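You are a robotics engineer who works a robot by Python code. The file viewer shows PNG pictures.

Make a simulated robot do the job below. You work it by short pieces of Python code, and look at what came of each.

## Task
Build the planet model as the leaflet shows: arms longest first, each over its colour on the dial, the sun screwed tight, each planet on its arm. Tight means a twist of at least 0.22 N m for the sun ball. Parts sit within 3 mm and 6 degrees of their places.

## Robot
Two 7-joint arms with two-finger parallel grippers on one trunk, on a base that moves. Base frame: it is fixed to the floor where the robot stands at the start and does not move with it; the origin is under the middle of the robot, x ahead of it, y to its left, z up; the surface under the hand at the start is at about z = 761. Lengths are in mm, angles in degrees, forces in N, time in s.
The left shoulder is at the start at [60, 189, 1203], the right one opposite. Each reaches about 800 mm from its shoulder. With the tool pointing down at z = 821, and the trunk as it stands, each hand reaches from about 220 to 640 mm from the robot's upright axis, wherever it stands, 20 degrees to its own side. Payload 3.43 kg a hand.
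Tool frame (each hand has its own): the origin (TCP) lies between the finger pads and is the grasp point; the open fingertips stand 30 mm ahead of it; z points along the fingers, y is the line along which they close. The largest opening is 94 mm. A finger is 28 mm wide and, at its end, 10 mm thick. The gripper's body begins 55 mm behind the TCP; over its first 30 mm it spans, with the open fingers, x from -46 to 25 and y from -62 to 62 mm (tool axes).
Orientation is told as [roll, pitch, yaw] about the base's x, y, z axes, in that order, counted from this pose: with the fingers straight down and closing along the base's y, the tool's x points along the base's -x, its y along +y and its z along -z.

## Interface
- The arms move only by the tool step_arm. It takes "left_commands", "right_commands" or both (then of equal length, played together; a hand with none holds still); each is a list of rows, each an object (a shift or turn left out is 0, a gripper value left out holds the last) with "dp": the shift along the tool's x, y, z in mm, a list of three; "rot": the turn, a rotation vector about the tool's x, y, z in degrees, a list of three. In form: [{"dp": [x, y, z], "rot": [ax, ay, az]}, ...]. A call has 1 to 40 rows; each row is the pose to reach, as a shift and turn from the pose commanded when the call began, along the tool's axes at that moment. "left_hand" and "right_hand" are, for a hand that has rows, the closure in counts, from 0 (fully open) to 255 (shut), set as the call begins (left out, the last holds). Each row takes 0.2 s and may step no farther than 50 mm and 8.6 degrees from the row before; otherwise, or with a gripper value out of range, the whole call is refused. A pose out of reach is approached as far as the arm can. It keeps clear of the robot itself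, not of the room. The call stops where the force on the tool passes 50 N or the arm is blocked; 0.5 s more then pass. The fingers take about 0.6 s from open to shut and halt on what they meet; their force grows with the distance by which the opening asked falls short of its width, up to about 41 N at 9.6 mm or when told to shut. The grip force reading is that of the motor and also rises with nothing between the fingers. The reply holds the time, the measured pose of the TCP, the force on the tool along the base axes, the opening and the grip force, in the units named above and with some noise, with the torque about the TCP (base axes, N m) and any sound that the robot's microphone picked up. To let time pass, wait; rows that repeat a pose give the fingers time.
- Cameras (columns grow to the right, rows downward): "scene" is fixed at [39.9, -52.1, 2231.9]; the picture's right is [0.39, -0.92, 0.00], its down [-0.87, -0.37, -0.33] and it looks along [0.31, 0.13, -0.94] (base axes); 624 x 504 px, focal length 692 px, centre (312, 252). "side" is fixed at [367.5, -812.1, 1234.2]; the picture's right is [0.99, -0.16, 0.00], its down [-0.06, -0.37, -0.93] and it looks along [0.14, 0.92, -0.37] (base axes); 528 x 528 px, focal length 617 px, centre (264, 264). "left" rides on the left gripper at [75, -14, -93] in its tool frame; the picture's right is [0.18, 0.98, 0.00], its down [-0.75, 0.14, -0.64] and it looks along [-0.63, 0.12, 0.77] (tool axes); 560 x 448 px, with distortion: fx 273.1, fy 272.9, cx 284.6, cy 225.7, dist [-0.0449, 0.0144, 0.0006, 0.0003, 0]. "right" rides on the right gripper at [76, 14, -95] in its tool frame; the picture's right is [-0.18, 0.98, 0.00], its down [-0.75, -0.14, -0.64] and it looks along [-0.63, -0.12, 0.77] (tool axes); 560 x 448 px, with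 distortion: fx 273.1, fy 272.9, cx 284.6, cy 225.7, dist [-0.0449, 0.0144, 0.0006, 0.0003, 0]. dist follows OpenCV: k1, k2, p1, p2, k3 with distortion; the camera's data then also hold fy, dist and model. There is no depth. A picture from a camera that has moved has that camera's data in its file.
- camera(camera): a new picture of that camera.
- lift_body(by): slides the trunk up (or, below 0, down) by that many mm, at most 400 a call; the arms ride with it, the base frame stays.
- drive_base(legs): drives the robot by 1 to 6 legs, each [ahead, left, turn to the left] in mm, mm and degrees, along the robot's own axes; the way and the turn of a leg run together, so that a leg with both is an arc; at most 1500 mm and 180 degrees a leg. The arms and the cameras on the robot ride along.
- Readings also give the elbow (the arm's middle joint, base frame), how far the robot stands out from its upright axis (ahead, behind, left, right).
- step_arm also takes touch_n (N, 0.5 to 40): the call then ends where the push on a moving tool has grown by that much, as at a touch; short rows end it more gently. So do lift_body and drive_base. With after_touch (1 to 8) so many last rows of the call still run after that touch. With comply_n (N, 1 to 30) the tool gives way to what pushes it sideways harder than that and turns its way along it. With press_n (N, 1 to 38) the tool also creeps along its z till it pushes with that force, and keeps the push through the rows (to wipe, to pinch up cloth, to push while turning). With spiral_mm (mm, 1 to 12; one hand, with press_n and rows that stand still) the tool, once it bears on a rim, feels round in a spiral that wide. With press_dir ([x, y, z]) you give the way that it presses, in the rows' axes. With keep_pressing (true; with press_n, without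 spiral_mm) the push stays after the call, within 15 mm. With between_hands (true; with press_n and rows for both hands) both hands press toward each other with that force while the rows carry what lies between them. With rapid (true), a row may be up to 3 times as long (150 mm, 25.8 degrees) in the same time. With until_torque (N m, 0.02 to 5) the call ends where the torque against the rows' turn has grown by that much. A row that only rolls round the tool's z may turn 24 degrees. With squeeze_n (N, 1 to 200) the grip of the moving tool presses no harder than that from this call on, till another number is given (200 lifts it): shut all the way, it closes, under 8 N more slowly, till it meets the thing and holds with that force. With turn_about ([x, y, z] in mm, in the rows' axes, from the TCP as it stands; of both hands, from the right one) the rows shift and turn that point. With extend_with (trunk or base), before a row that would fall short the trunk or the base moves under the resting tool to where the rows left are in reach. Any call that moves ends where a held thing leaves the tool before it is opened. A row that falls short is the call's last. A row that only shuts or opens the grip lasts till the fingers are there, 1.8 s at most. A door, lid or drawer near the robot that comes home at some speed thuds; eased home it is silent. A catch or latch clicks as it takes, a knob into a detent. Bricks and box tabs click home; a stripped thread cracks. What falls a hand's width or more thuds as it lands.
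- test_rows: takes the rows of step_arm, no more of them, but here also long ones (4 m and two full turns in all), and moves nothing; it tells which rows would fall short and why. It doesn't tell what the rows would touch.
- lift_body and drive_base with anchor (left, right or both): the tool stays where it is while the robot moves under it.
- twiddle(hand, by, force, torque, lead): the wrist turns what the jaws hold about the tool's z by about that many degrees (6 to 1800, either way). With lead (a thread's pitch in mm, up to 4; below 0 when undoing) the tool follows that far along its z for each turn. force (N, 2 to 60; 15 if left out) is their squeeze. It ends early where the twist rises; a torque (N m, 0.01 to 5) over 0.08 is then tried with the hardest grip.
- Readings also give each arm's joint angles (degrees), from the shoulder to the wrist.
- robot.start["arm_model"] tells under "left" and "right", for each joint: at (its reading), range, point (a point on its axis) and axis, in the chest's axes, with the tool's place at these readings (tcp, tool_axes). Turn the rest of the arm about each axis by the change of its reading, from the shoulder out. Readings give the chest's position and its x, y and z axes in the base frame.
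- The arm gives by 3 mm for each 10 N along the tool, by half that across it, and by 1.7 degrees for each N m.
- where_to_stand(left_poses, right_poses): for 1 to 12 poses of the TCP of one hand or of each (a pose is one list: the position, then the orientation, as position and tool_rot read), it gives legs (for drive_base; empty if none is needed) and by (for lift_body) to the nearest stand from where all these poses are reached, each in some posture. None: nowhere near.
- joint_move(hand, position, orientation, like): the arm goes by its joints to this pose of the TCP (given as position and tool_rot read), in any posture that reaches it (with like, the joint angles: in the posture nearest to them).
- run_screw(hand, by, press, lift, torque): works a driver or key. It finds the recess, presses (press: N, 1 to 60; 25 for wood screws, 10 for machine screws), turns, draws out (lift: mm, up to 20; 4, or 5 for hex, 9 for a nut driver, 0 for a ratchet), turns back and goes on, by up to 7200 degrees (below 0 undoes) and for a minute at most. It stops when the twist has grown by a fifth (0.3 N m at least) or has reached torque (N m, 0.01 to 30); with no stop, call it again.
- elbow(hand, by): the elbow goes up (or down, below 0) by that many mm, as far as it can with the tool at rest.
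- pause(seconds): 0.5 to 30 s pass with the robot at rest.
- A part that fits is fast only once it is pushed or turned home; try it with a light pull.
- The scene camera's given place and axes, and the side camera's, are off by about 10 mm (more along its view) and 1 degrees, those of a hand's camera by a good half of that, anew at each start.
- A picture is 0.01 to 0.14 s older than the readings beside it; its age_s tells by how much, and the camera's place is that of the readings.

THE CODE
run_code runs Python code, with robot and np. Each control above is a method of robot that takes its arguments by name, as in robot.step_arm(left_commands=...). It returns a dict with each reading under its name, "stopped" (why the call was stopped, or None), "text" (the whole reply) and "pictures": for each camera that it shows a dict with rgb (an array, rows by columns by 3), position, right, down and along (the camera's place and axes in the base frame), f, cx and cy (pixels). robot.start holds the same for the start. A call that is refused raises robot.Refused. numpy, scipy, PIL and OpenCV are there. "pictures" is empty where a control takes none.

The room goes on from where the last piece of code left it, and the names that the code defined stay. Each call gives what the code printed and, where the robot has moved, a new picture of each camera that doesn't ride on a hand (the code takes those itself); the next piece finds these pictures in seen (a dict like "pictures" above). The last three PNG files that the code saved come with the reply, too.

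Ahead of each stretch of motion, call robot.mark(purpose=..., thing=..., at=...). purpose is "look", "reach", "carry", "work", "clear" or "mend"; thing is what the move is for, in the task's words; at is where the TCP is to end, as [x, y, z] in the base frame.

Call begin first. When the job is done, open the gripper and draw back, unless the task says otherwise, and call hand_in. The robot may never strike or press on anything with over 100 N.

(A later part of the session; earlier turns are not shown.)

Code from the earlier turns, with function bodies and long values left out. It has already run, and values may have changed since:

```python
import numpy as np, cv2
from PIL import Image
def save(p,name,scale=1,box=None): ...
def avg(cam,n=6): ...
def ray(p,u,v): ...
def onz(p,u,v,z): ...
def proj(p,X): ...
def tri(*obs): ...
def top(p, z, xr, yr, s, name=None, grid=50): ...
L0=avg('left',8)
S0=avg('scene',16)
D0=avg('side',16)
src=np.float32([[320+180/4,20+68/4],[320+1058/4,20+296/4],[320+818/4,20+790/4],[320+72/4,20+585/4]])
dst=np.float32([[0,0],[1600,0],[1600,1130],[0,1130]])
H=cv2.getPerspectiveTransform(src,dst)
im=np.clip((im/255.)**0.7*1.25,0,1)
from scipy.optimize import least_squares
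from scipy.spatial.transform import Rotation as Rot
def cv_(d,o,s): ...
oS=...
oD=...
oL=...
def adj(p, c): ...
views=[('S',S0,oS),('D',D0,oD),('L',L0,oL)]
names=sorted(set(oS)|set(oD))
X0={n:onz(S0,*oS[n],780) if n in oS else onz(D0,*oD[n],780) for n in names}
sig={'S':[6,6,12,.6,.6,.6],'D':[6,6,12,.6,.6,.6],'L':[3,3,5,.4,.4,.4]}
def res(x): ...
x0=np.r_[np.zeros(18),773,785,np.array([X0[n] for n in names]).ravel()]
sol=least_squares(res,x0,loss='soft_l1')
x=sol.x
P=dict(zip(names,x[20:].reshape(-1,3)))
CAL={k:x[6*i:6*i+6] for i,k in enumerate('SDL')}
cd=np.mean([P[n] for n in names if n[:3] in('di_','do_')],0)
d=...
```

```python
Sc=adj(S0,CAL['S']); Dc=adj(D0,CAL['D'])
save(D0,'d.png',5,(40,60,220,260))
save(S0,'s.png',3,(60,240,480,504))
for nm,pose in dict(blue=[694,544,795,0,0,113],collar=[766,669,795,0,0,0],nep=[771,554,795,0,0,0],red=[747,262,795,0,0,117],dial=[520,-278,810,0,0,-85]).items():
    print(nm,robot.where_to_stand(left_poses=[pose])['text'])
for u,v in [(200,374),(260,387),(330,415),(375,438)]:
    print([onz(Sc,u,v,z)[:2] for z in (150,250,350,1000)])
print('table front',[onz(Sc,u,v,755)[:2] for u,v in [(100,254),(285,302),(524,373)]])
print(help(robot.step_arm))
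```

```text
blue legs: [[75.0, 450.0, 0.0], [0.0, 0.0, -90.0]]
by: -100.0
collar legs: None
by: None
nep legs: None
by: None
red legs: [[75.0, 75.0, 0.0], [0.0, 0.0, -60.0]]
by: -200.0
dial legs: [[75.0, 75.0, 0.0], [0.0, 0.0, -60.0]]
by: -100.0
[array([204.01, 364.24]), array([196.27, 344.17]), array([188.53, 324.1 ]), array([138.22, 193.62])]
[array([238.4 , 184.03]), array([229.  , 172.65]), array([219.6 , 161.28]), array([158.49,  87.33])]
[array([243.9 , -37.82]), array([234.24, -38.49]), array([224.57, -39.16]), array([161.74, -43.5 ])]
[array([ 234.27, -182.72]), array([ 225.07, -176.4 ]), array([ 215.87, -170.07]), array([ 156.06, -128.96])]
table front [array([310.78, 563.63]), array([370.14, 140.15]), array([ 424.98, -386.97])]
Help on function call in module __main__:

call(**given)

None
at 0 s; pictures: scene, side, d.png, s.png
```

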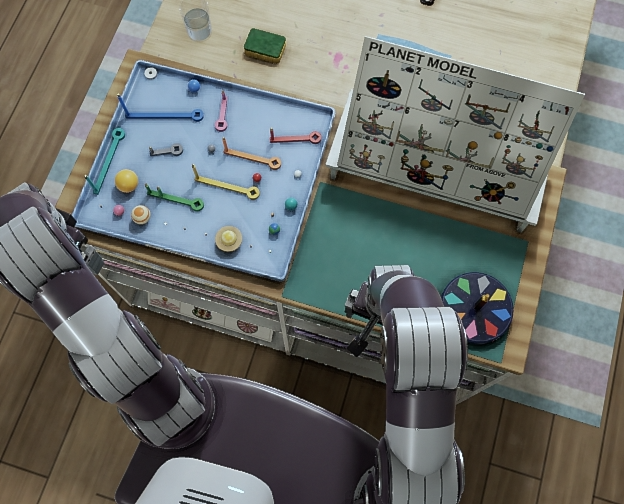

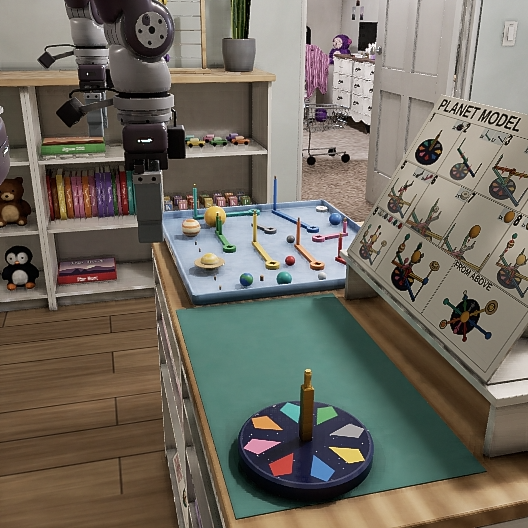

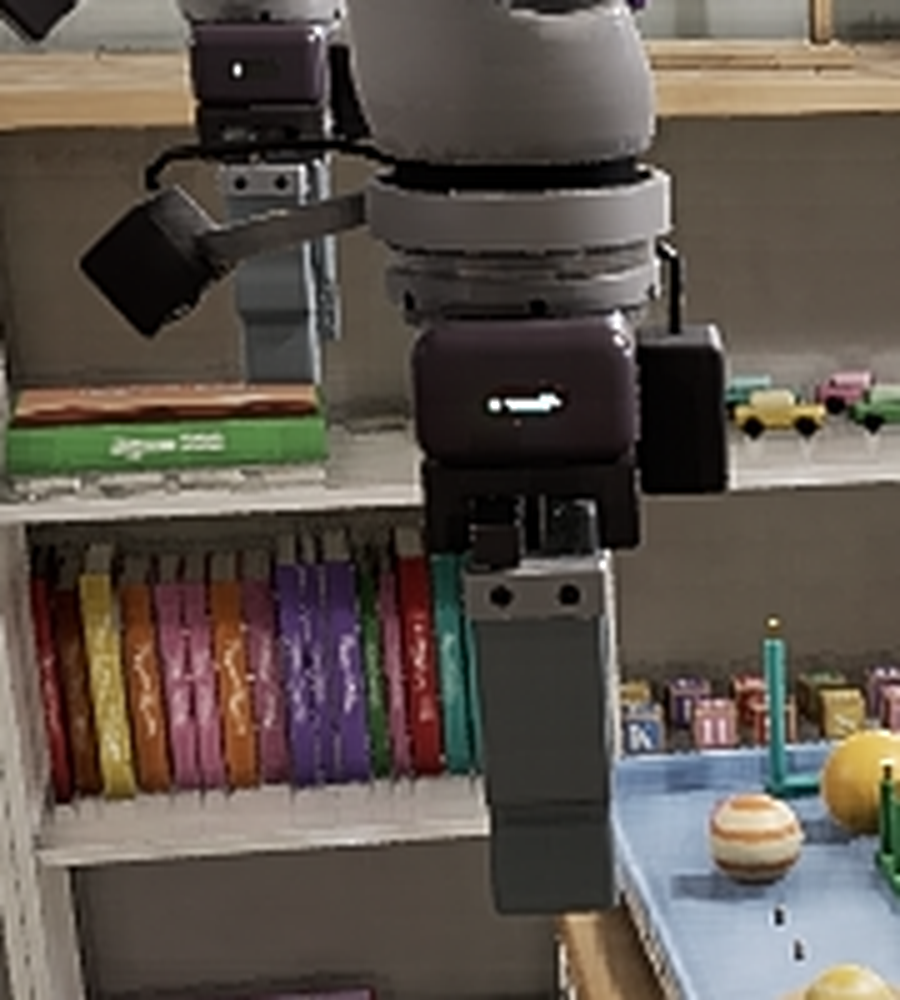

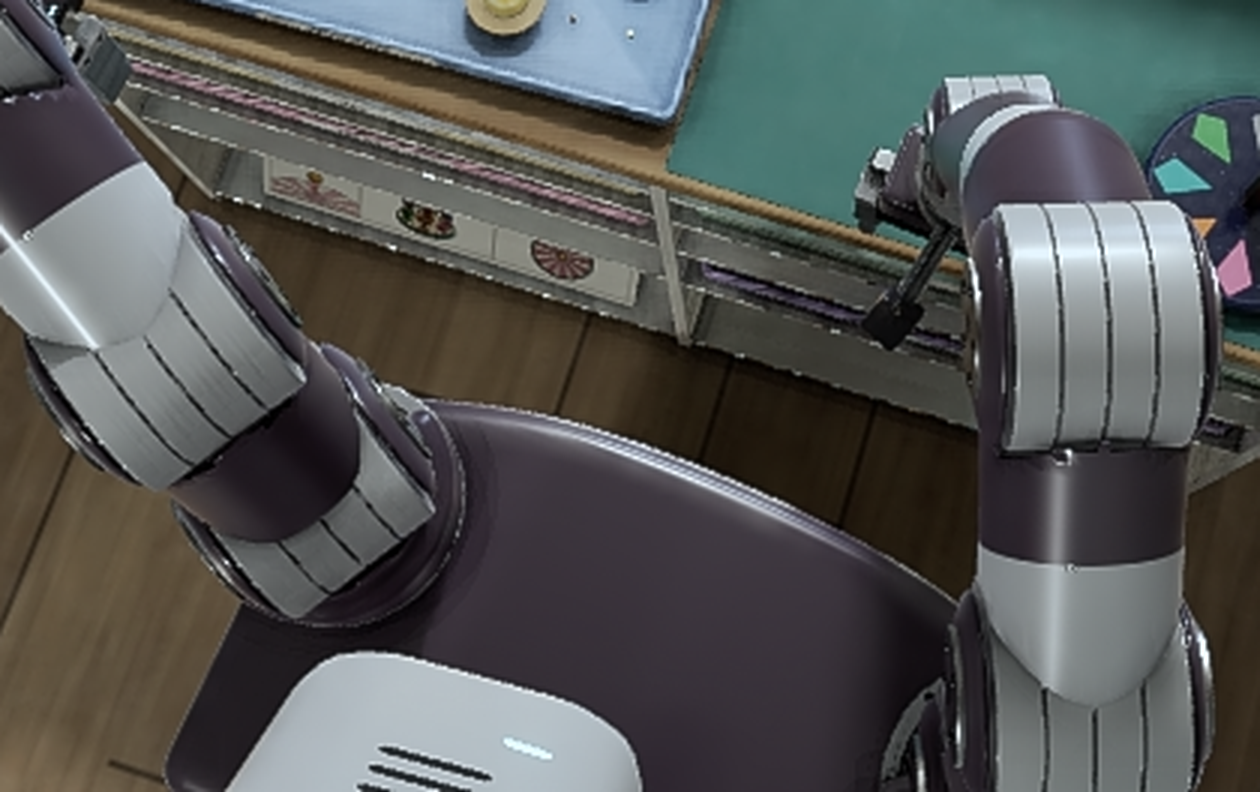

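```python
Lc=adj(L0,CAL['L'])
im=(np.clip((L0['rgb']/255.)**0.6,0,1)*255).astype(np.uint8)
save(im,'l.png',5,(40,0,260,90))
for u,v in [(90,1),(120,8),(150,11),(168,5),(180,11),(189,4)]:
    print((u,v),[onz(Lc,u,v,z)[:2] for z in (0,100,200,300)])
print('cabinet foot',[onz(Lc,u,v,0)[:2] for u,v in [(33,50),(183,62),(333,74)]],[onz(Sc,u,v,0)[:2] for u,v in [(60+215/3,240+197/3),(60+685/3,240+343/3)]])
for nm,pose in dict(a=[560,600,795,0,0,0],b=[600,500,795,0,0,0],c=[650,400,795,0,0,0],d=[700,400,795,0,0,0],e=[750,400,795,0,0,0],f=[790,300,795,0,0,0],g=[766,669,795,0,-20,0],h=[766,669,795,0,-30,0],i=[771,554,795,0,-20,0]).items():
    print(nm,robot.where_to_stand(left_poses=[pose])['text'].replace('\n',' '))
print(robot.test_rows(left_commands=[{'dp':[-300,0,200]}])['text'])
print(robot.test_rows(left_commands=[{'dp':[-400,-300,240]}])['text'])
```

```text
(90, 1) [array([ 257.26, -132.47]), array([248.47, -77.65]), array([239.68, -22.82]), array([230.88,  32.  ])]
(120, 8) [array([259.57, -39.03]), array([250.57,   7.56]), array([241.58,  54.15]), array([232.58, 100.74])]
(150, 11) [array([251.17,  58.21]), array([242.91,  96.23]), array([234.66, 134.25]), array([226.4 , 172.27])]
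(168, 5) [array([224.9 , 118.57]), array([218.96, 151.27]), array([213.02, 183.97]), array([207.08, 216.67])]
(180, 11) [array([234.47, 156.75]), array([227.69, 186.08]), array([220.9 , 215.42]), array([214.12, 244.75])]
(189, 4) [array([210.61, 186.79]), array([205.93, 213.47]), array([201.25, 240.16]), array([196.57, 266.85])]
cabinet foot [array([ 436.59, -371.31]), array([386.02, 160.39]), array([328.4 , 710.62])] [array([330.37, 698.96]), array([383.08, 159.66])]
a legs: [[75.0, 225.0, 0.0]] by: -100.0
b legs: [[75.0, 225.0, 0.0]] by: -200.0
c legs: [[75.0, 75.0, 0.0], [0.0, 0.0, -15.0]] by: -200.0
d legs: [[75.0, 300.0, 0.0], [0.0, 0.0, -90.0]] by: -100.0
e legs: [[75.0, 375.0, 0.0], [0.0, 0.0, -90.0]] by: -200.0
f legs: None by: None
g legs: [[75.0, 600.0, 0.0], [0.0, 0.0, -90.0]] by: -100.0
h legs: [[0.0, 525.0, 0.0], [0.0, 0.0, -60.0]] by: -200.0
i legs: [[75.0, 450.0, 0.0], [0.0, 0.0, -90.0]] by: -200.0
left hand would fall short: row 1 (row 1: joint 6 at its end (1 is at the shoulder); short by 7.0 mm and 0.0 degrees; no clear posture reaches the last pose from here; it does with the base 100.0 mm ahead and 0.0 to the left; it does with the tool turned by [11.0, -11.0, 0.0] degrees about the base axes; with extend_with the robot looks for a place from which the rows are in reach)
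left hand would fall short: row 1 (row 1: joint 6 at its end (1 is at the shoulder); short by 22.0 mm and 0.0 degrees; no clear posture reaches the last pose from here; it does with the base 100.0 mm ahead and 0.0 to the left; it does with the tool turned by [0.0, -30.0, 0.0] degrees about the base axes; with extend_with the robot looks for a place from which the rows are in reach)
at 0 s; pictures: scene, side, l.png
```

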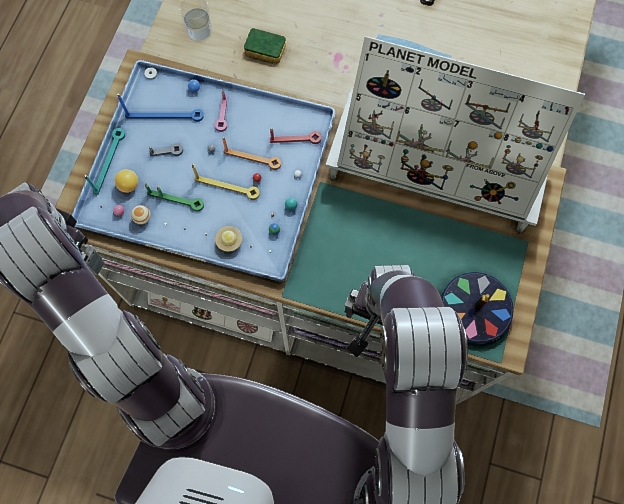

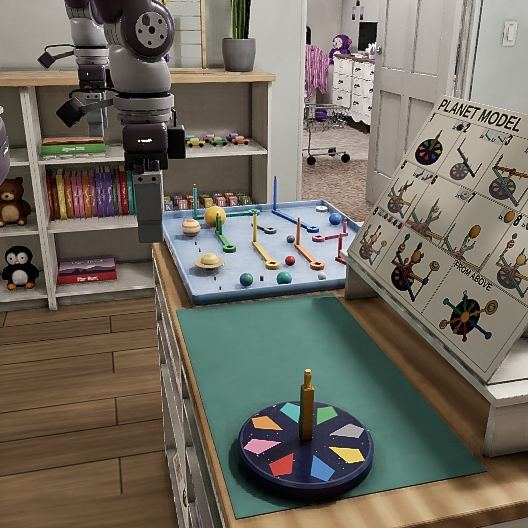

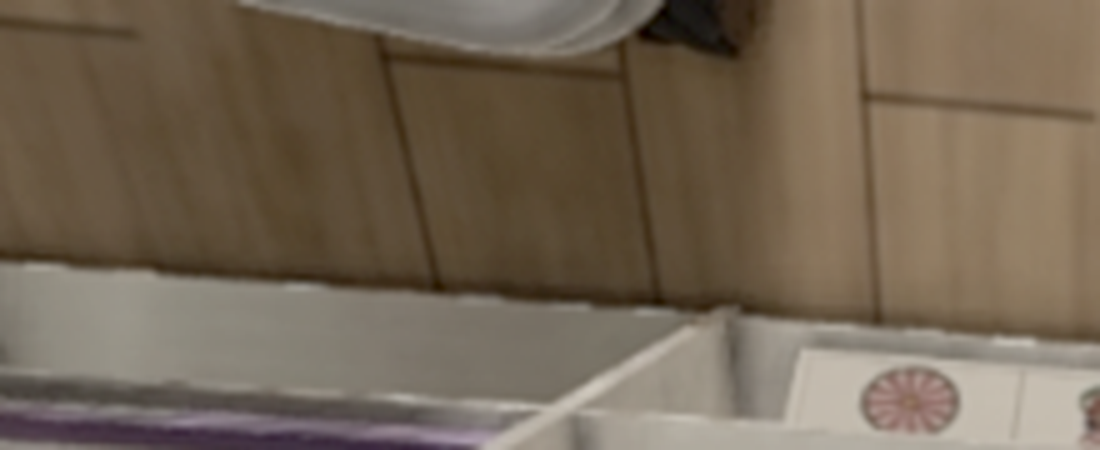

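```python
np.set_printoptions(precision=3,suppress=True,linewidth=160)
for i in range(4):
    r=robot.camera(camera='left'); p=r['pictures']['left']; print(list(r.keys()) if i==0 else '',p['position'],p['right'],p['along'])
for i in range(4):
    r=robot.pause(seconds=0.5); print(r['left_position'],r['left_tool_rot'],r['left_force'],r['robot x, y, heading'],r['chest position'],r['left_joint angles'])
# leaflet corners
lf={'tl':((320+180/4-.5,20+68/4-.5),(330+445/4-.5,80+60/4-.5)),'bl':((320+72/4-.5,20+585/4-.5),(330+70/4-.5,80+695/4-.5)),'br':((320+818/4-.5,20+790/4-.5),(330+628/4-.5,80+1210/4-.5)),'ledge':((320+25/4-.5,20+580/4-.5),(330+42/4-.5,80+680/4-.5))}
for k,(a,b) in lf.items(): print(k,tri((Sc,*a),(Dc,*b)))
print('tray corners',[onz(Sc,60+u/4-.5,40+v/4-.5,775)[:2] for u,v in [(310,85),(1098,272),(893,963),(42,738)]])
```

```text
['stopped', 'text', 'taken', 'pictures'] [ 160.6  489.6 1131.6] [-0.184  0.983 -0.001] [ 0.63   0.117 -0.767]
 [ 160.6  489.6 1131.6] [-0.184  0.983 -0.001] [ 0.63   0.117 -0.767]
 [ 160.6  489.6 1131.6] [-0.184  0.983 -0.001] [ 0.63   0.117 -0.767]
 [ 160.6  489.6 1131.6] [-0.184  0.983 -0.001] [ 0.63   0.117 -0.767]
[233.7, 502.4, 1035.3] [-0.2, 0.0, 0.2] [0.6, -0.3, 0.5] [3.9, 1.1, 0.1] [1.0, 1.8, 1201.7] [60.9, 17.0, 25.4, 104.1, -0.1, 33.6, -60.9]
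[233.6, 502.4, 1035.3] [-0.2, 0.0, 0.2] [0.2, 0.0, -0.2] [3.9, 1.1, 0.1] [0.9, 1.8, 1201.7] [60.9, 17.0, 25.4, 104.1, 0.0, 33.6, -60.9]
[233.6, 502.4, 1035.4] [-0.2, 0.0, 0.2] [0.0, 0.1, -0.2] [3.9, 1.1, 0.1] [0.9, 1.8, 1201.7] [60.9, 17.0, 25.4, 104.1, 0.0, 33.6, -60.9]
[233.6, 502.4, 1035.4] [-0.2, 0.0, 0.2] [0.5, 0.1, 0.1] [3.9, 1.1, 0.1] [0.9, 1.8, 1201.7] [60.9, 17.0, 25.4, 104.1, 0.0, 33.6, -60.9]
tl (array([ 822.649,  161.508, 1110.638]), [0.4, 0.4])
bl (array([676.275, 144.815, 846.474]), [0.6, 0.6])
br (array([ 719.279, -267.074,  847.835]), [0.4, 0.4])
ledge (array([670.61 , 170.008, 843.949]), [1.0, 1.0])
tray corners [array([778.14 , 708.089]), array([845.901, 219.938]), array([408.409, 161.455]), array([343.413, 650.298])]
at 2 s; pictures: scene, side
```

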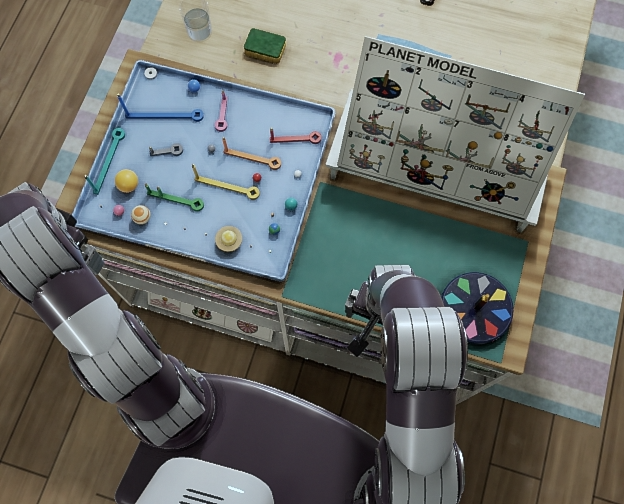

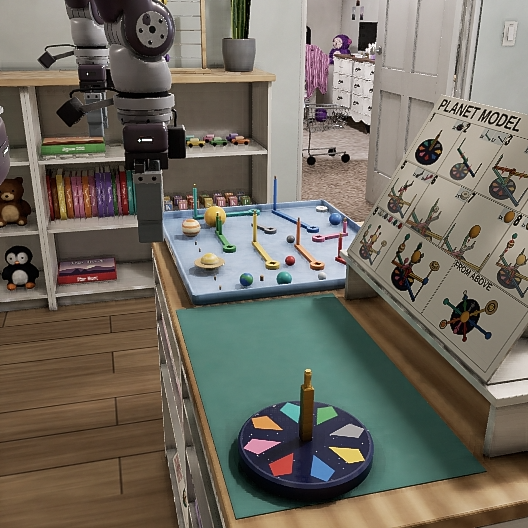

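```python
def u(a): a=np.radians(a); return np.array([np.cos(a),np.sin(a)])
TN=5.55
def depth(x,y): return ((398-0.097*y)-x)*np.cos(np.radians(TN))
def support(h): a=np.radians(h-TN); return 165*(abs(np.cos(a))+abs(np.sin(a)))+65
def shoulder(x,y,h): return np.array([x,y])+59*u(h)+187.4*u(h+90)
CD=cd[:2].copy()
ang=dict(grey=5.3,green=50.3,teal=95.3,orange=140.3,pink=185.3,red=230.3,blue=275.3,yellow=320.3)
Ln=dict(blue=165,teal=150,yellow=131,orange=116,red=100,green=84,pink=70,grey=55)
tasks=[]
for c in 'blue teal yellow orange red green pink grey'.split():
    d=(P[c+'_t']-P[c+'_h'])[:2]; d/=np.linalg.norm(d)
    tasks+=[(c+' pick',P[c+'_h'][:2]+32*d,540),(c+' place',CD+32*u(ang[c]),530)]
tasks+=[('collar pick',P['collar'][:2],540),('collar place',CD,530),('sun pick',P['sun'][:2],540),('sun place',CD,520)]
own=dict(jupiter='orange',saturn='yellow',uranus='teal',neptune='blue',moon='green',mercury='grey',venus='pink',earth='green',mars='red')
for b,c in own.items(): tasks+=[(b+' pick',P[b][:2],540),(b+' place',CD+(113 if b=='moon' else Ln[c])*u(ang[c]),530)]
st=[]
for h in (-84.5,-75,-65,-55,-45,-35):
    for y in range(-150,600,25):
        for m in (28,60,100):
            st.append(((398-0.097*y)-(support(h)+m)/np.cos(np.radians(TN)),y,h))
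st=np.array(st); sh=np.array([shoulder(*s) for s in st])
def feas(t):
    d=t[1]-sh; r=np.hypot(*d.T); j1=np.degrees(np.arctan2(d[:,1],d[:,0]))-st[:,2]
    return (r<=t[2])&(r>=235)&(j1<=123)&(j1>=-8)
Dm=np.hypot(st[:,None,0]-st[None,:,0],st[:,None,1]-st[None,:,1])+4*abs(st[:,None,2]-st[None,:,2]); Dm=Dm+300*(Dm>0)
c=np.hypot(st[:,0],st[:,1])+4*abs(st[:,2]); back=[]
for i,t in enumerate(tasks):
    if i: M=c[:,None]+Dm; back.append(M.argmin(0)); c=M.min(0)
    c=np.where(feas(t),c,1e9)
k=c.argmin(); seq=[k]
for b in back[::-1]: k=b[k]; seq.append(k)
print(c.min())
for t,k in zip(tasks,seq[::-1]):
    d=t[1]-sh[k]; print(t[0].ljust(14),st[k].round(0),np.hypot(*d).round(),(np.degrees(np.arctan2(d[1],d[0]))-st[k,2]).round())
```

```text
4905.557877636093
blue pick      [ 94. 200. -75.] 536.0 116.0
blue place     [ 94. 200. -75.] 523.0 11.0
teal pick      [ 74. 200. -65.] 521.0 121.0
teal place     [ 94. 200. -75.] 463.0 14.0
yellow pick    [ 94. 200. -75.] 318.0 103.0
yellow place   [ 94. 200. -75.] 522.0 14.0
orange pick    [ 94. 200. -75.] 392.0 95.0
orange place   [ 94. 200. -75.] 464.0 11.0
red pick       [ 94. 200. -75.] 462.0 84.0
red place      [ 94. 200. -75.] 506.0 9.0
green pick     [ 92. 225. -75.] 309.0 123.0
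green place    [ 92. 225. -75.] 504.0 15.0
pink pick      [ 92. 225. -75.] 509.0 104.0
pink place     [ 92. 225. -75.] 506.0 8.0
grey pick      [ 92. 225. -75.] 447.0 123.0
grey place     [ 92. 225. -75.] 529.0 15.0
collar pick    [ 65. 500. -75.] 535.0 94.0
collar place   [ 69. 100. -55.] 482.0 -2.0
sun pick       [ 69. 100. -55.] 480.0 117.0
sun place      [ 69. 100. -55.] 482.0 -2.0
jupiter pick   [ 69. 100. -55.] 393.0 120.0
jupiter place  [ 69. 100. -55.] 373.0 -8.0
saturn pick    [ 69. 100. -55.] 247.0 93.0
saturn place   [104. 100. -75.] 528.0 22.0
uranus pick    [104. 100. -75.] 308.0 99.0
uranus place   [104. 100. -75.] 277.0 32.0
neptune pick   [ 80. 350. -75.] 539.0 98.0
neptune place  [ 77.  50. -75.] 521.0 15.0
moon pick      [ 77.  50. -75.] 431.0 102.0
moon place     [ 77.  50. -75.] 375.0 43.0
mercury pick   [ 42.  50. -55.] 530.0 94.0
mercury place  [ 42.  50. -55.] 490.0 9.0
venus pick     [ 42.  50. -55.] 497.0 123.0
venus place    [ 42.  50. -55.] 423.0 -4.0
earth pick     [ 42.  50. -55.] 307.0 78.0
earth place    [ 42.  50. -55.] 449.0 15.0
mars pick      [ 42.  50. -55.] 436.0 83.0
mars place     [ 42.  50. -55.] 487.0 -8.0
at 2 s; pictures: none, as the robot has not moved
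```

```python
def R2(a): a=np.radians(a); return np.array([[np.cos(a),-np.sin(a)],[np.sin(a),np.cos(a)]])
def leg_to(cur,tgt):
    th=tgt[2]-cur[2]; d=R2(-cur[2])@(np.array(tgt[:2])-np.array(cur[:2]))
    k=np.sinc(np.radians(th)/2/np.pi); v=R2(-th/2)@d/k
    path=[]
    for s in np.linspace(0,1,21):
        p=np.array(cur[:2])+R2(cur[2]+s*th/2)@v*s*np.sinc(np.radians(s*th)/2/np.pi); path.append([*p,cur[2]+s*th])
    cl=[depth(p[0],p[1])-support(p[2]) for p in path]
    return [float(v[0]),float(v[1]),float(th)],min(cl),np.array(path)
ST=robot.pause(seconds=0.5)
leg,cl,path=leg_to(ST['robot x, y, heading'],(92,208,-75)); print(leg,cl)
for p in path[::4]: print(p,p[:2]+R2(p[2])@np.array([230,501]))
assert cl>24
robot.mark(purpose='reach',thing='blue arm',at=[694,544,800])
ST=robot.drive_base(legs=[leg]); print(ST['text'])
VIEWS=[]
def look(n=4,tag=''):
    p=avg('left',n); p['tcp']=np.array(ST['left_position']); p['rot']=np.array(ST['left_tool_rot']); p['w']=ST['left_width']; p['tag']=tag; p['q']=np.array(ST['left_joint angles']); VIEWS.append(p); return p
L0['tcp']=np.array([233.6,502.4,1035.4]); L0['rot']=np.array([-0.2,0,0.2]); L0['w']=94; L0['tag']='start'; VIEWS.append(L0)
p=look(); save(p,'l.png',2); print(p['position'],p['right'],p['along'])
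```

```text
[-60.077482687744016, 234.23699231600432, -75.1] 29.63245089278132
[3.9 1.1 0.1] [233.025 502.501]
[ -1.957  48.968 -14.92 ] [349.282 473.86 ]
[  4.792  96.719 -29.94 ] [454.144 416.069]
[ 23.686 141.09  -44.96 ] [540.447 333.076]
[ 53.433 179.048 -59.98 ] [602.293 230.553]
[ 92. 208. -75.] [635.457 115.505]
time: 6.2
left_position: [634.5, 105.5, 1035.7]
left_tool_rot: [-0.2, 0.1, -75.4]
left_force: [-0.2, -0.9, 0.1]
left_moment: [-0.04, 0.01, 0.0]
left_width: 94.1
left_finger_force: 0.0
left_joint angles: [61.0, 16.9, 25.3, 104.1, -0.1, 33.6, -60.9]
left_elbow: [463.2, 150.9, 1449.4]
right_position: [118.7, -141.1, 1012.9]
right_tool_rot: [-0.1, 0.1, -75.5]
right_force: [-0.4, 0.3, 0.7]
right_moment: [0.01, -0.04, -0.02]
right_width: 94.0
right_finger_force: 0.1
right_joint angles: [-24.3, 16.4, 24.0, 116.6, 0.0, 23.0, 24.3]
right_elbow: [30.9, -35.9, 1454.8]
trunk travel left (down, up): [-775.0, 215.0]
robot x, y, heading: [91.3, 206.9, -75.3]
stands out: [397.0, 265.0, 564.0, 275.0]
chest position: [90.9, 204.9, 1202.2]
chest axes: [[0.2508, -0.9681, -0.0006], [0.9681, 0.2508, -0.0008], [0.001, -0.0004, 1.0]]
[ 604.6  174.9 1130.9] [ 0.906  0.424 -0.002] [ 0.27  -0.58  -0.768]
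at 6 s; pictures: scene, side, l.png
```

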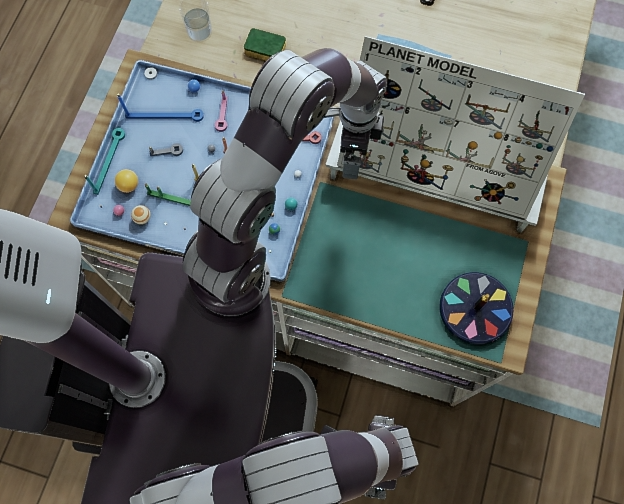

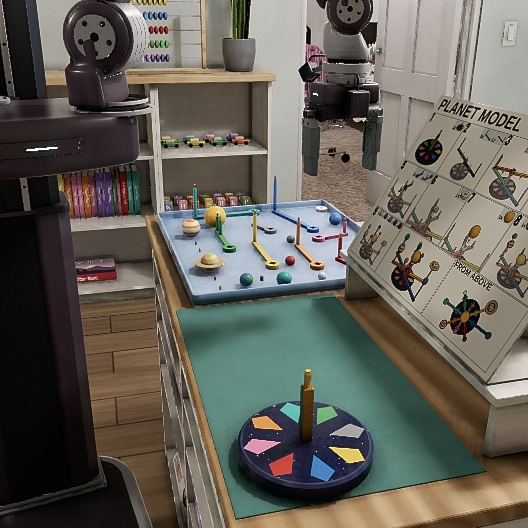

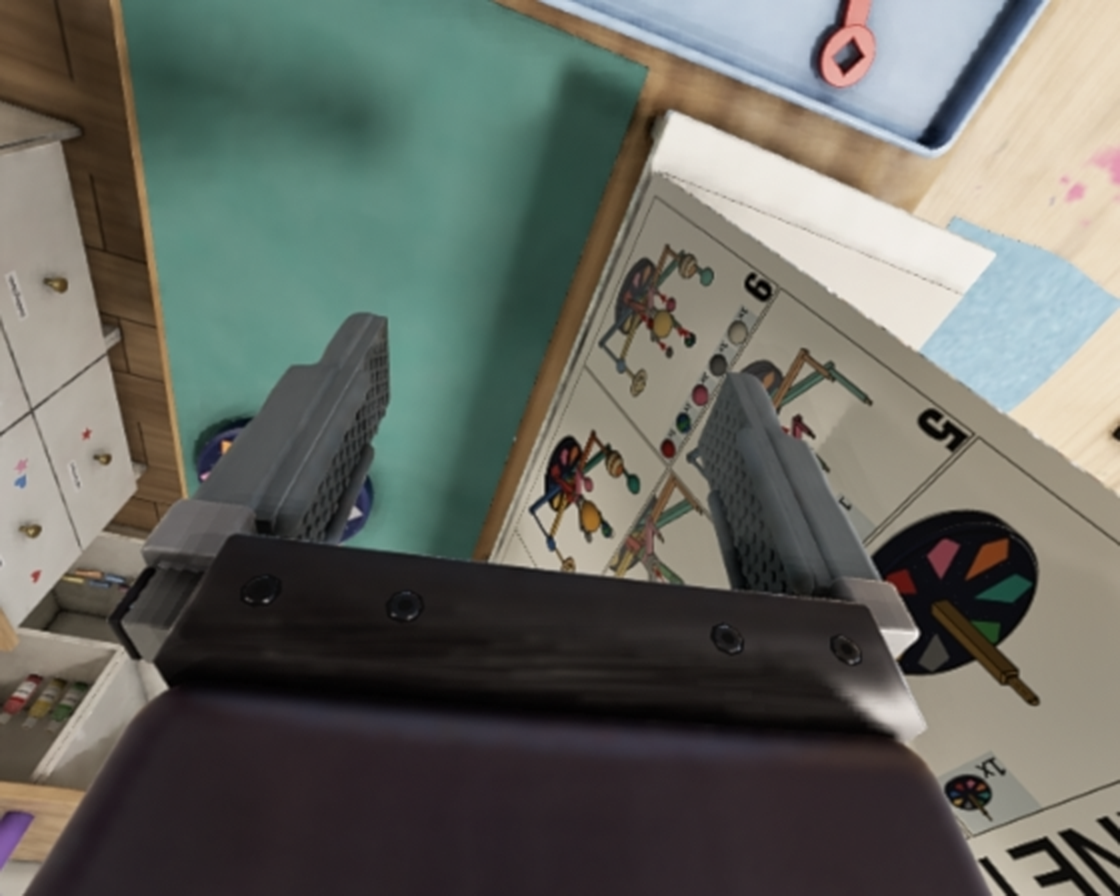

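```python
from scipy.interpolate import PchipInterpolator, CubicSpline
R0m=np.diag([-1.,1,-1])
def Rt(rpy): return Rot.from_euler('xyz',rpy,degrees=True).as_matrix()@R0m
def cur(h='left'):
    rot=np.array(ST[h+'_tool_rot'],float); q=ST[h+'_joint angles']; hd=ST['robot x, y, heading'][2]
    y=hd+(q[0]+q[6])*(1 if h=='left' else -1)
    rot[2]+=360*round((y-rot[2])/360)
    return np.r_[ST[h+'_position'],rot]
def plan(wps,h='left',v=42,w=7.8,nmin=2,ease=True):
    W=np.array([cur(h)]+[np.array(x,float) for x in wps])
    seg=[max(np.linalg.norm(b[:3]-a[:3])/v,np.linalg.norm(b[3:]-a[3:])/w,1e-3) for a,b in zip(W,W[1:])]
    t=np.r_[0,np.cumsum(seg)]
    f=PchipInterpolator(t,W) if len(W)>2 else (lambda s:W[0]+np.outer(np.asarray(s)/t[-1],W[1]-W[0]))
    D=f(np.linspace(0,t[-1],400)); dd=np.diff(D,axis=0)
    s=np.r_[0,np.cumsum(np.maximum(np.linalg.norm(dd[:,:3],axis=1)/v,np.linalg.norm(dd[:,3:],axis=1)/w)+1e-9)]
    n=max(nmin,int(np.ceil(s[-1]+(2 if ease and s[-1]>0.5 else 0))))
    wt=np.ones(n)
    if ease and n>=5: wt[[0,-1]]=0.33; wt[[1,-2]]=0.7
    elif ease and n>=3: wt[[0,-1]]=0.5
    c=np.cumsum(wt)/wt.sum()*s[-1]
    return np.stack([np.interp(c,s,D[:,k]) for k in range(6)],1)
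def rows_of(poses,h='left'):
    c=cur(h); Rc=Rt(c[3:])
    return [{'dp':[float(a) for a in Rc.T@(q[:3]-c[:3])],'rot':[float(a) for a in np.degrees(Rot.from_matrix(Rc.T@Rt(q[3:])).as_rotvec())]} for q in poses]
def brief(h='left'):
    print('t',ST['time'],'stop:',ST['stopped'],'| pos',ST[h+'_position'],ST[h+'_tool_rot'],'F',ST[h+'_force'],'M',ST[h+'_moment'],'w',ST[h+'_width'],ST[h+'_finger_force'],'q',ST[h+'_joint angles'],'chest z',ST['chest position'][2])
    known=('time','left_','right_','trunk','robot x','stands','chest')
    ex=[l for l in ST['text'].split('\n') if not l.startswith(known)]
    if ex: print('  >>',ex)
def go(wps,h='left',hand=None,v=42,w=7.8,nmin=2,ease=True,test=True,hold=0,**kw):
    global ST
    poses=plan(wps,h,v,w,nmin,ease); rows=rows_of(poses,h); rows+=[rows[-1]]*hold
    if test:
        t=robot.test_rows(**{h+'_commands':rows})['text']
        if 'short' in t: print(t); raise RuntimeError('short')
    a={h+'_commands':rows}
    if hand is not None: a[h+'_hand']=int(hand)
    ST=robot.step_arm(**a,**kw); brief(h); return ST
def cnt(wd): return int(round(255*(1-wd/94)))
print(cur())
robot.mark(purpose='reach',thing='blue arm',at=[694,544,800])
go([[640,340,960,0,0,25]],hand=cnt(40))
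p=look(tag='enroute1'); save(p,'l.png',2); print(p['position'],cur()[:3]+Rt(cur()[3:])@np.array([75,-14,-93]))
```

```text
[ 634.5  105.5 1035.7   -0.2    0.1  -75.4]
t 10.3 stop: None | pos [640.9, 341.7, 962.2] [-0.2, -0.3, 24.9] F [-0.3, -1.6, -0.1] M [-0.04, 0.0, 0.0] w 39.9 0.1 q [98.0, 29.1, 29.1, 96.3, 0.2, 25.3, 2.2] chest z 1202.9
  >> ["left joints allow a turn about the tool's z of: [170.0, -170.0]"]
[ 580.2  297.6 1052.9] [ 578.189  297.514 1054.854]
at 10 s; pictures: scene, side, l.png
```

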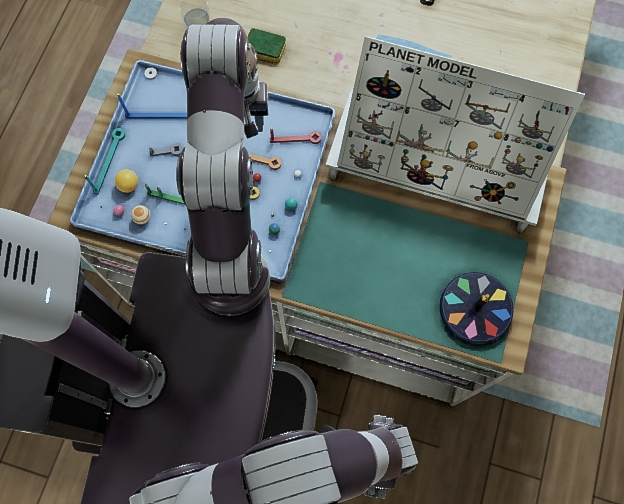

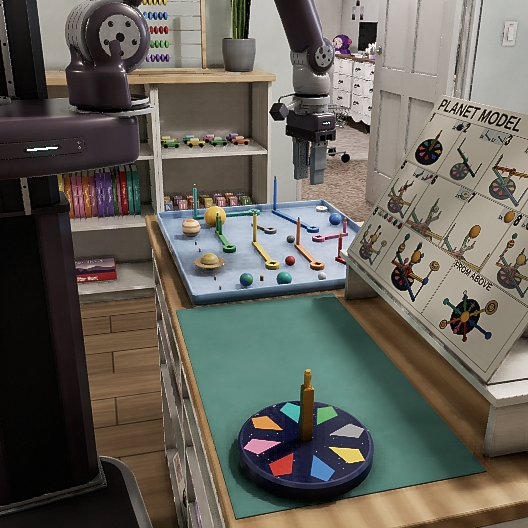

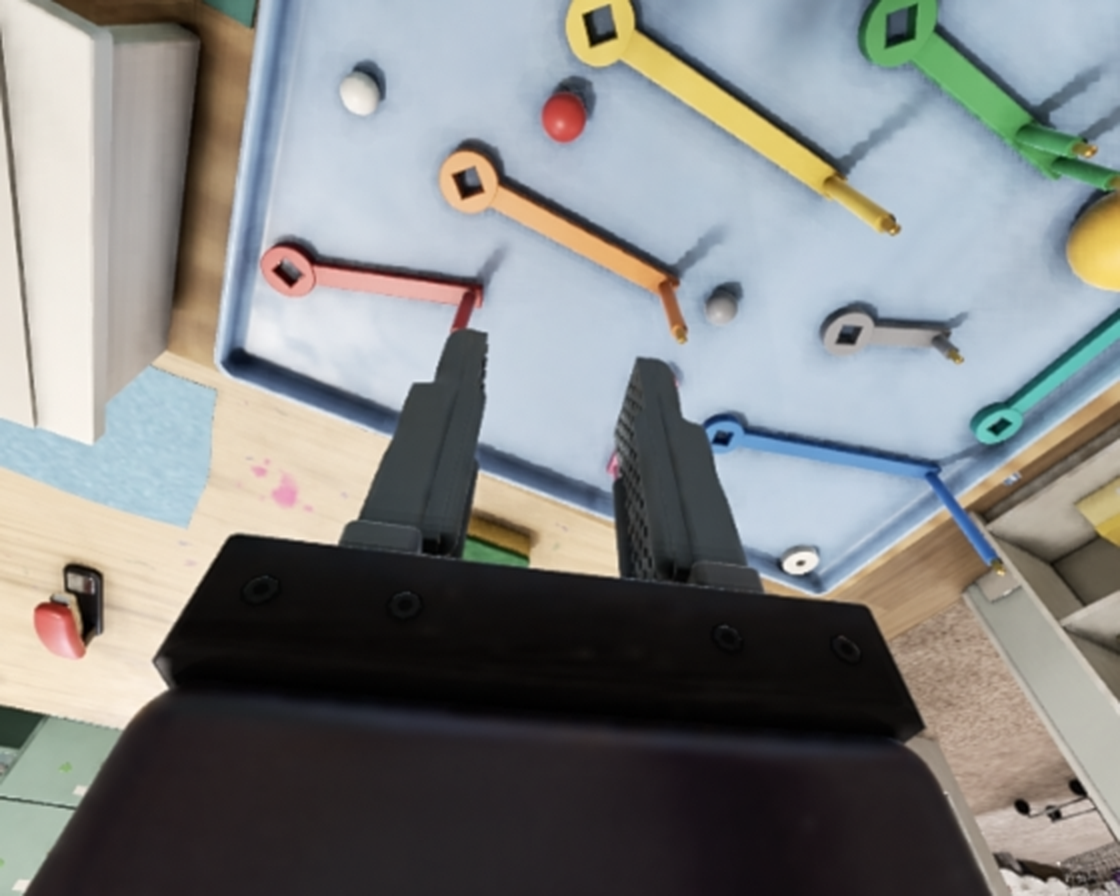

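```python
g=P['blue_h'][:2]+32*u(112.7)
go([[680,500,925,0,0,95],[*g,865,0,0,112.7]])
p=look(tag='blue_hover'); save(p,'l.png',2); print(p['position'],cur()[:3]+Rt(cur()[3:])@np.array([75,-14,-93]))
A=np.array([p['right'],p['down'],p['along']]); 
for q in VIEWS:
    Rr=Rt(q['rot']); print(q['tag'],Rr.T@(q['position']-q['tcp']),Rr.T@q['right'],Rr.T@q['along'])
```

```text
t 13.6 stop: None | pos [695.9, 545.7, 864.7] [0.4, 0.1, 112.7] F [-0.3, -0.1, 0.3] M [0.0, 0.02, 0.02] w 39.9 0.0 q [116.1, 73.1, 11.1, 48.7, -0.1, 47.3, 72.0] chest z 1203.1
  >> ["left joints allow a turn about the tool's z of: [240.0, -100.0]"]
[738.1 482.4 958.8] [738.295 482.312 957.731]
start [ 73.044 -12.881 -96.156] [ 0.181  0.984 -0.002] [-0.631  0.118  0.767]
 [ 74.862 -11.773 -95.029] [ 0.182  0.983 -0.001] [-0.631  0.118  0.767]
enroute1 [ 73.149 -14.762 -91.033] [ 0.184  0.983 -0.002] [-0.631  0.12   0.767]
blue_hover [ 74.846 -13.847 -94.068] [0.182 0.983 0.001] [-0.631  0.116  0.767]
at 14 s; pictures: scene, side, l.png
```

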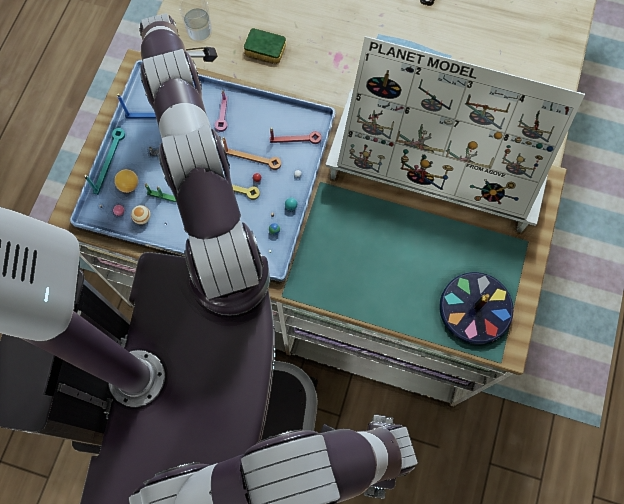

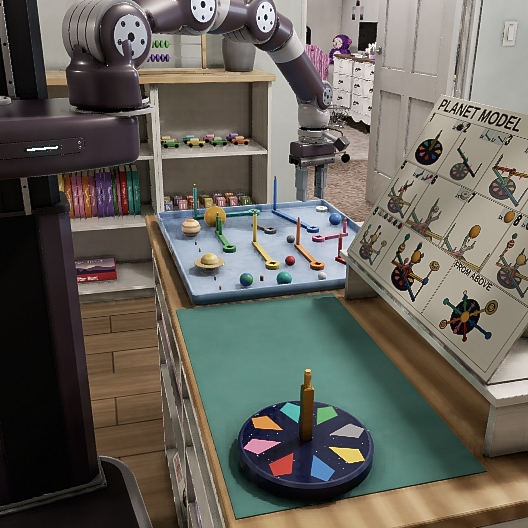

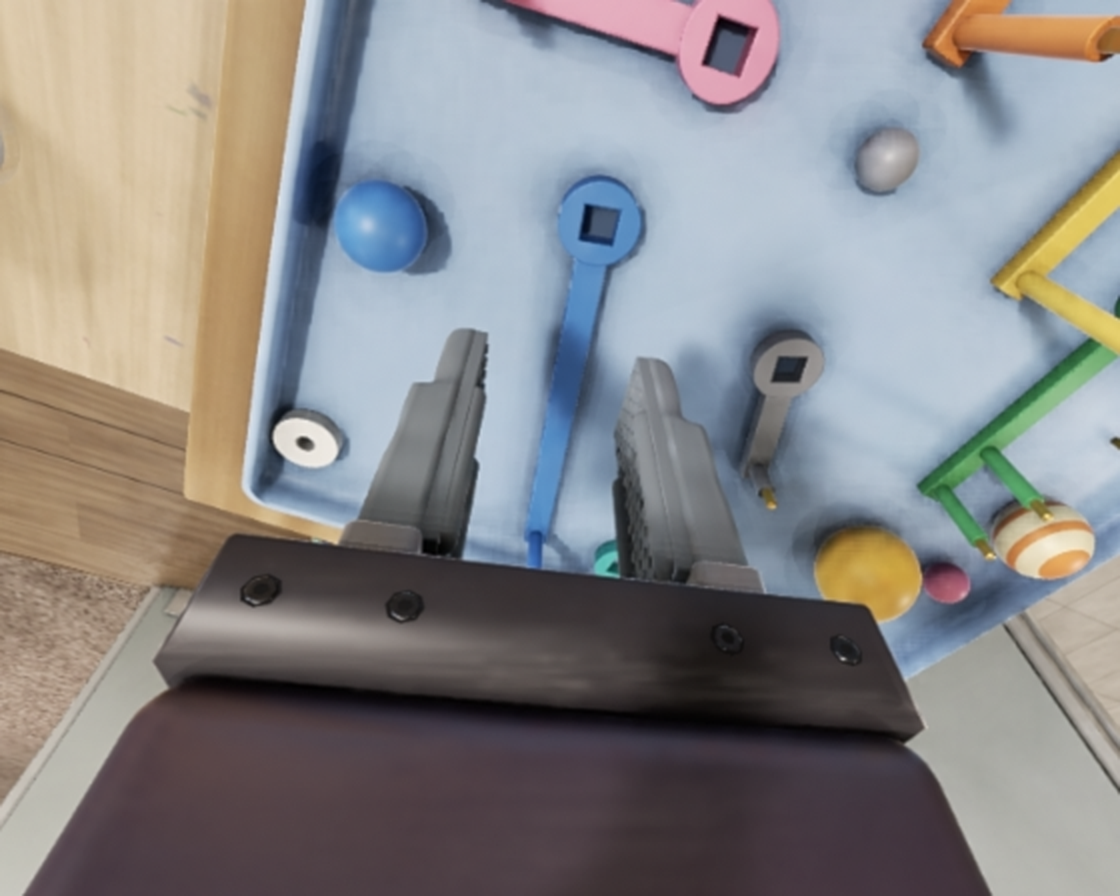

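```python
def zoom(p,box,s,name,pts=None,gam=1.0,ticks=10,curves=None):
    im=Image.fromarray(p['rgb']).crop(box); im=np.array(im.resize((int(im.width*s),int(im.height*s)),Image.BICUBIC))
    if gam!=1: im=(255*(im/255.)**gam).astype(np.uint8)
    im=np.ascontiguousarray(im)
    f=lambda q:((q[0]+.5-box[0])*s-.5,(q[1]+.5-box[1])*s-.5)
    if ticks:
        for x in range(int(np.ceil(box[0]/ticks)*ticks),box[2],ticks):
            c=int(round(f((x,0))[0])); cv2.line(im,(c,0),(c,6),(255,255,0),1); cv2.putText(im,str(x),(c-12,18),0,0.35,(255,255,0),1)
        for y in range(int(np.ceil(box[1]/ticks)*ticks),box[3],ticks):
            c=int(round(f((0,y))[1])); cv2.line(im,(0,c),(6,c),(255,255,0),1); cv2.putText(im,str(y),(8,c+4),0,0.35,(255,255,0),1)
    if pts is not None:
        for q in np.array(pts).reshape(-1,2):
            a=f(q); cv2.circle(im,(int(round(a[0]*16)),int(round(a[1]*16))),20,(255,0,0),-1,cv2.LINE_AA,4)
    if curves is not None:
        for cu in curves:
            a=np.array([f(q) for q in cu]); cv2.polylines(im,[np.round(a*16).astype(np.int32)],False,(255,0,255),1,cv2.LINE_AA,4)
    if name: Image.fromarray(im).save(name)
    return im
# nominal camera in the tool frame
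al=np.array([-0.631,0.118,0.767]); al/=np.linalg.norm(al); ri=np.array([0.182,0.983,0]); ri-=al*(ri@al); ri/=np.linalg.norm(ri)
CT0={k:L0[k] for k in('f','fy','cx','cy','dist')}; CT0.update(position=np.array([75.,-14,-93]),right=ri,down=np.cross(al,ri),along=al)
def fing(w):
    cs=[]
    for s in(-1,1): cs.append(np.array([[14,s*w/2,-50],[14,s*w/2,30],[-14,s*w/2,30],[-14,s*w/2,-50]])); cs.append(np.array([[14,s*w/2,30],[14,s*(w/2+10),30]]))
    return cs
def dens(c,n=8): return np.concatenate([np.linspace(a,b,n) for a,b in zip(c,c[1:])])
zoom(VIEWS[2],(190,150,380,300),7,'a.png',gam=0.6,curves=[proj(CT0,dens(c)) for c in fing(39.9)])
zoom(VIEWS[1],(120,140,430,310),5,'b.png',gam=0.7,curves=[proj(CT0,dens(c)) for c in fing(94)])
```

```text
at 14 s; pictures: a.png, b.png
```

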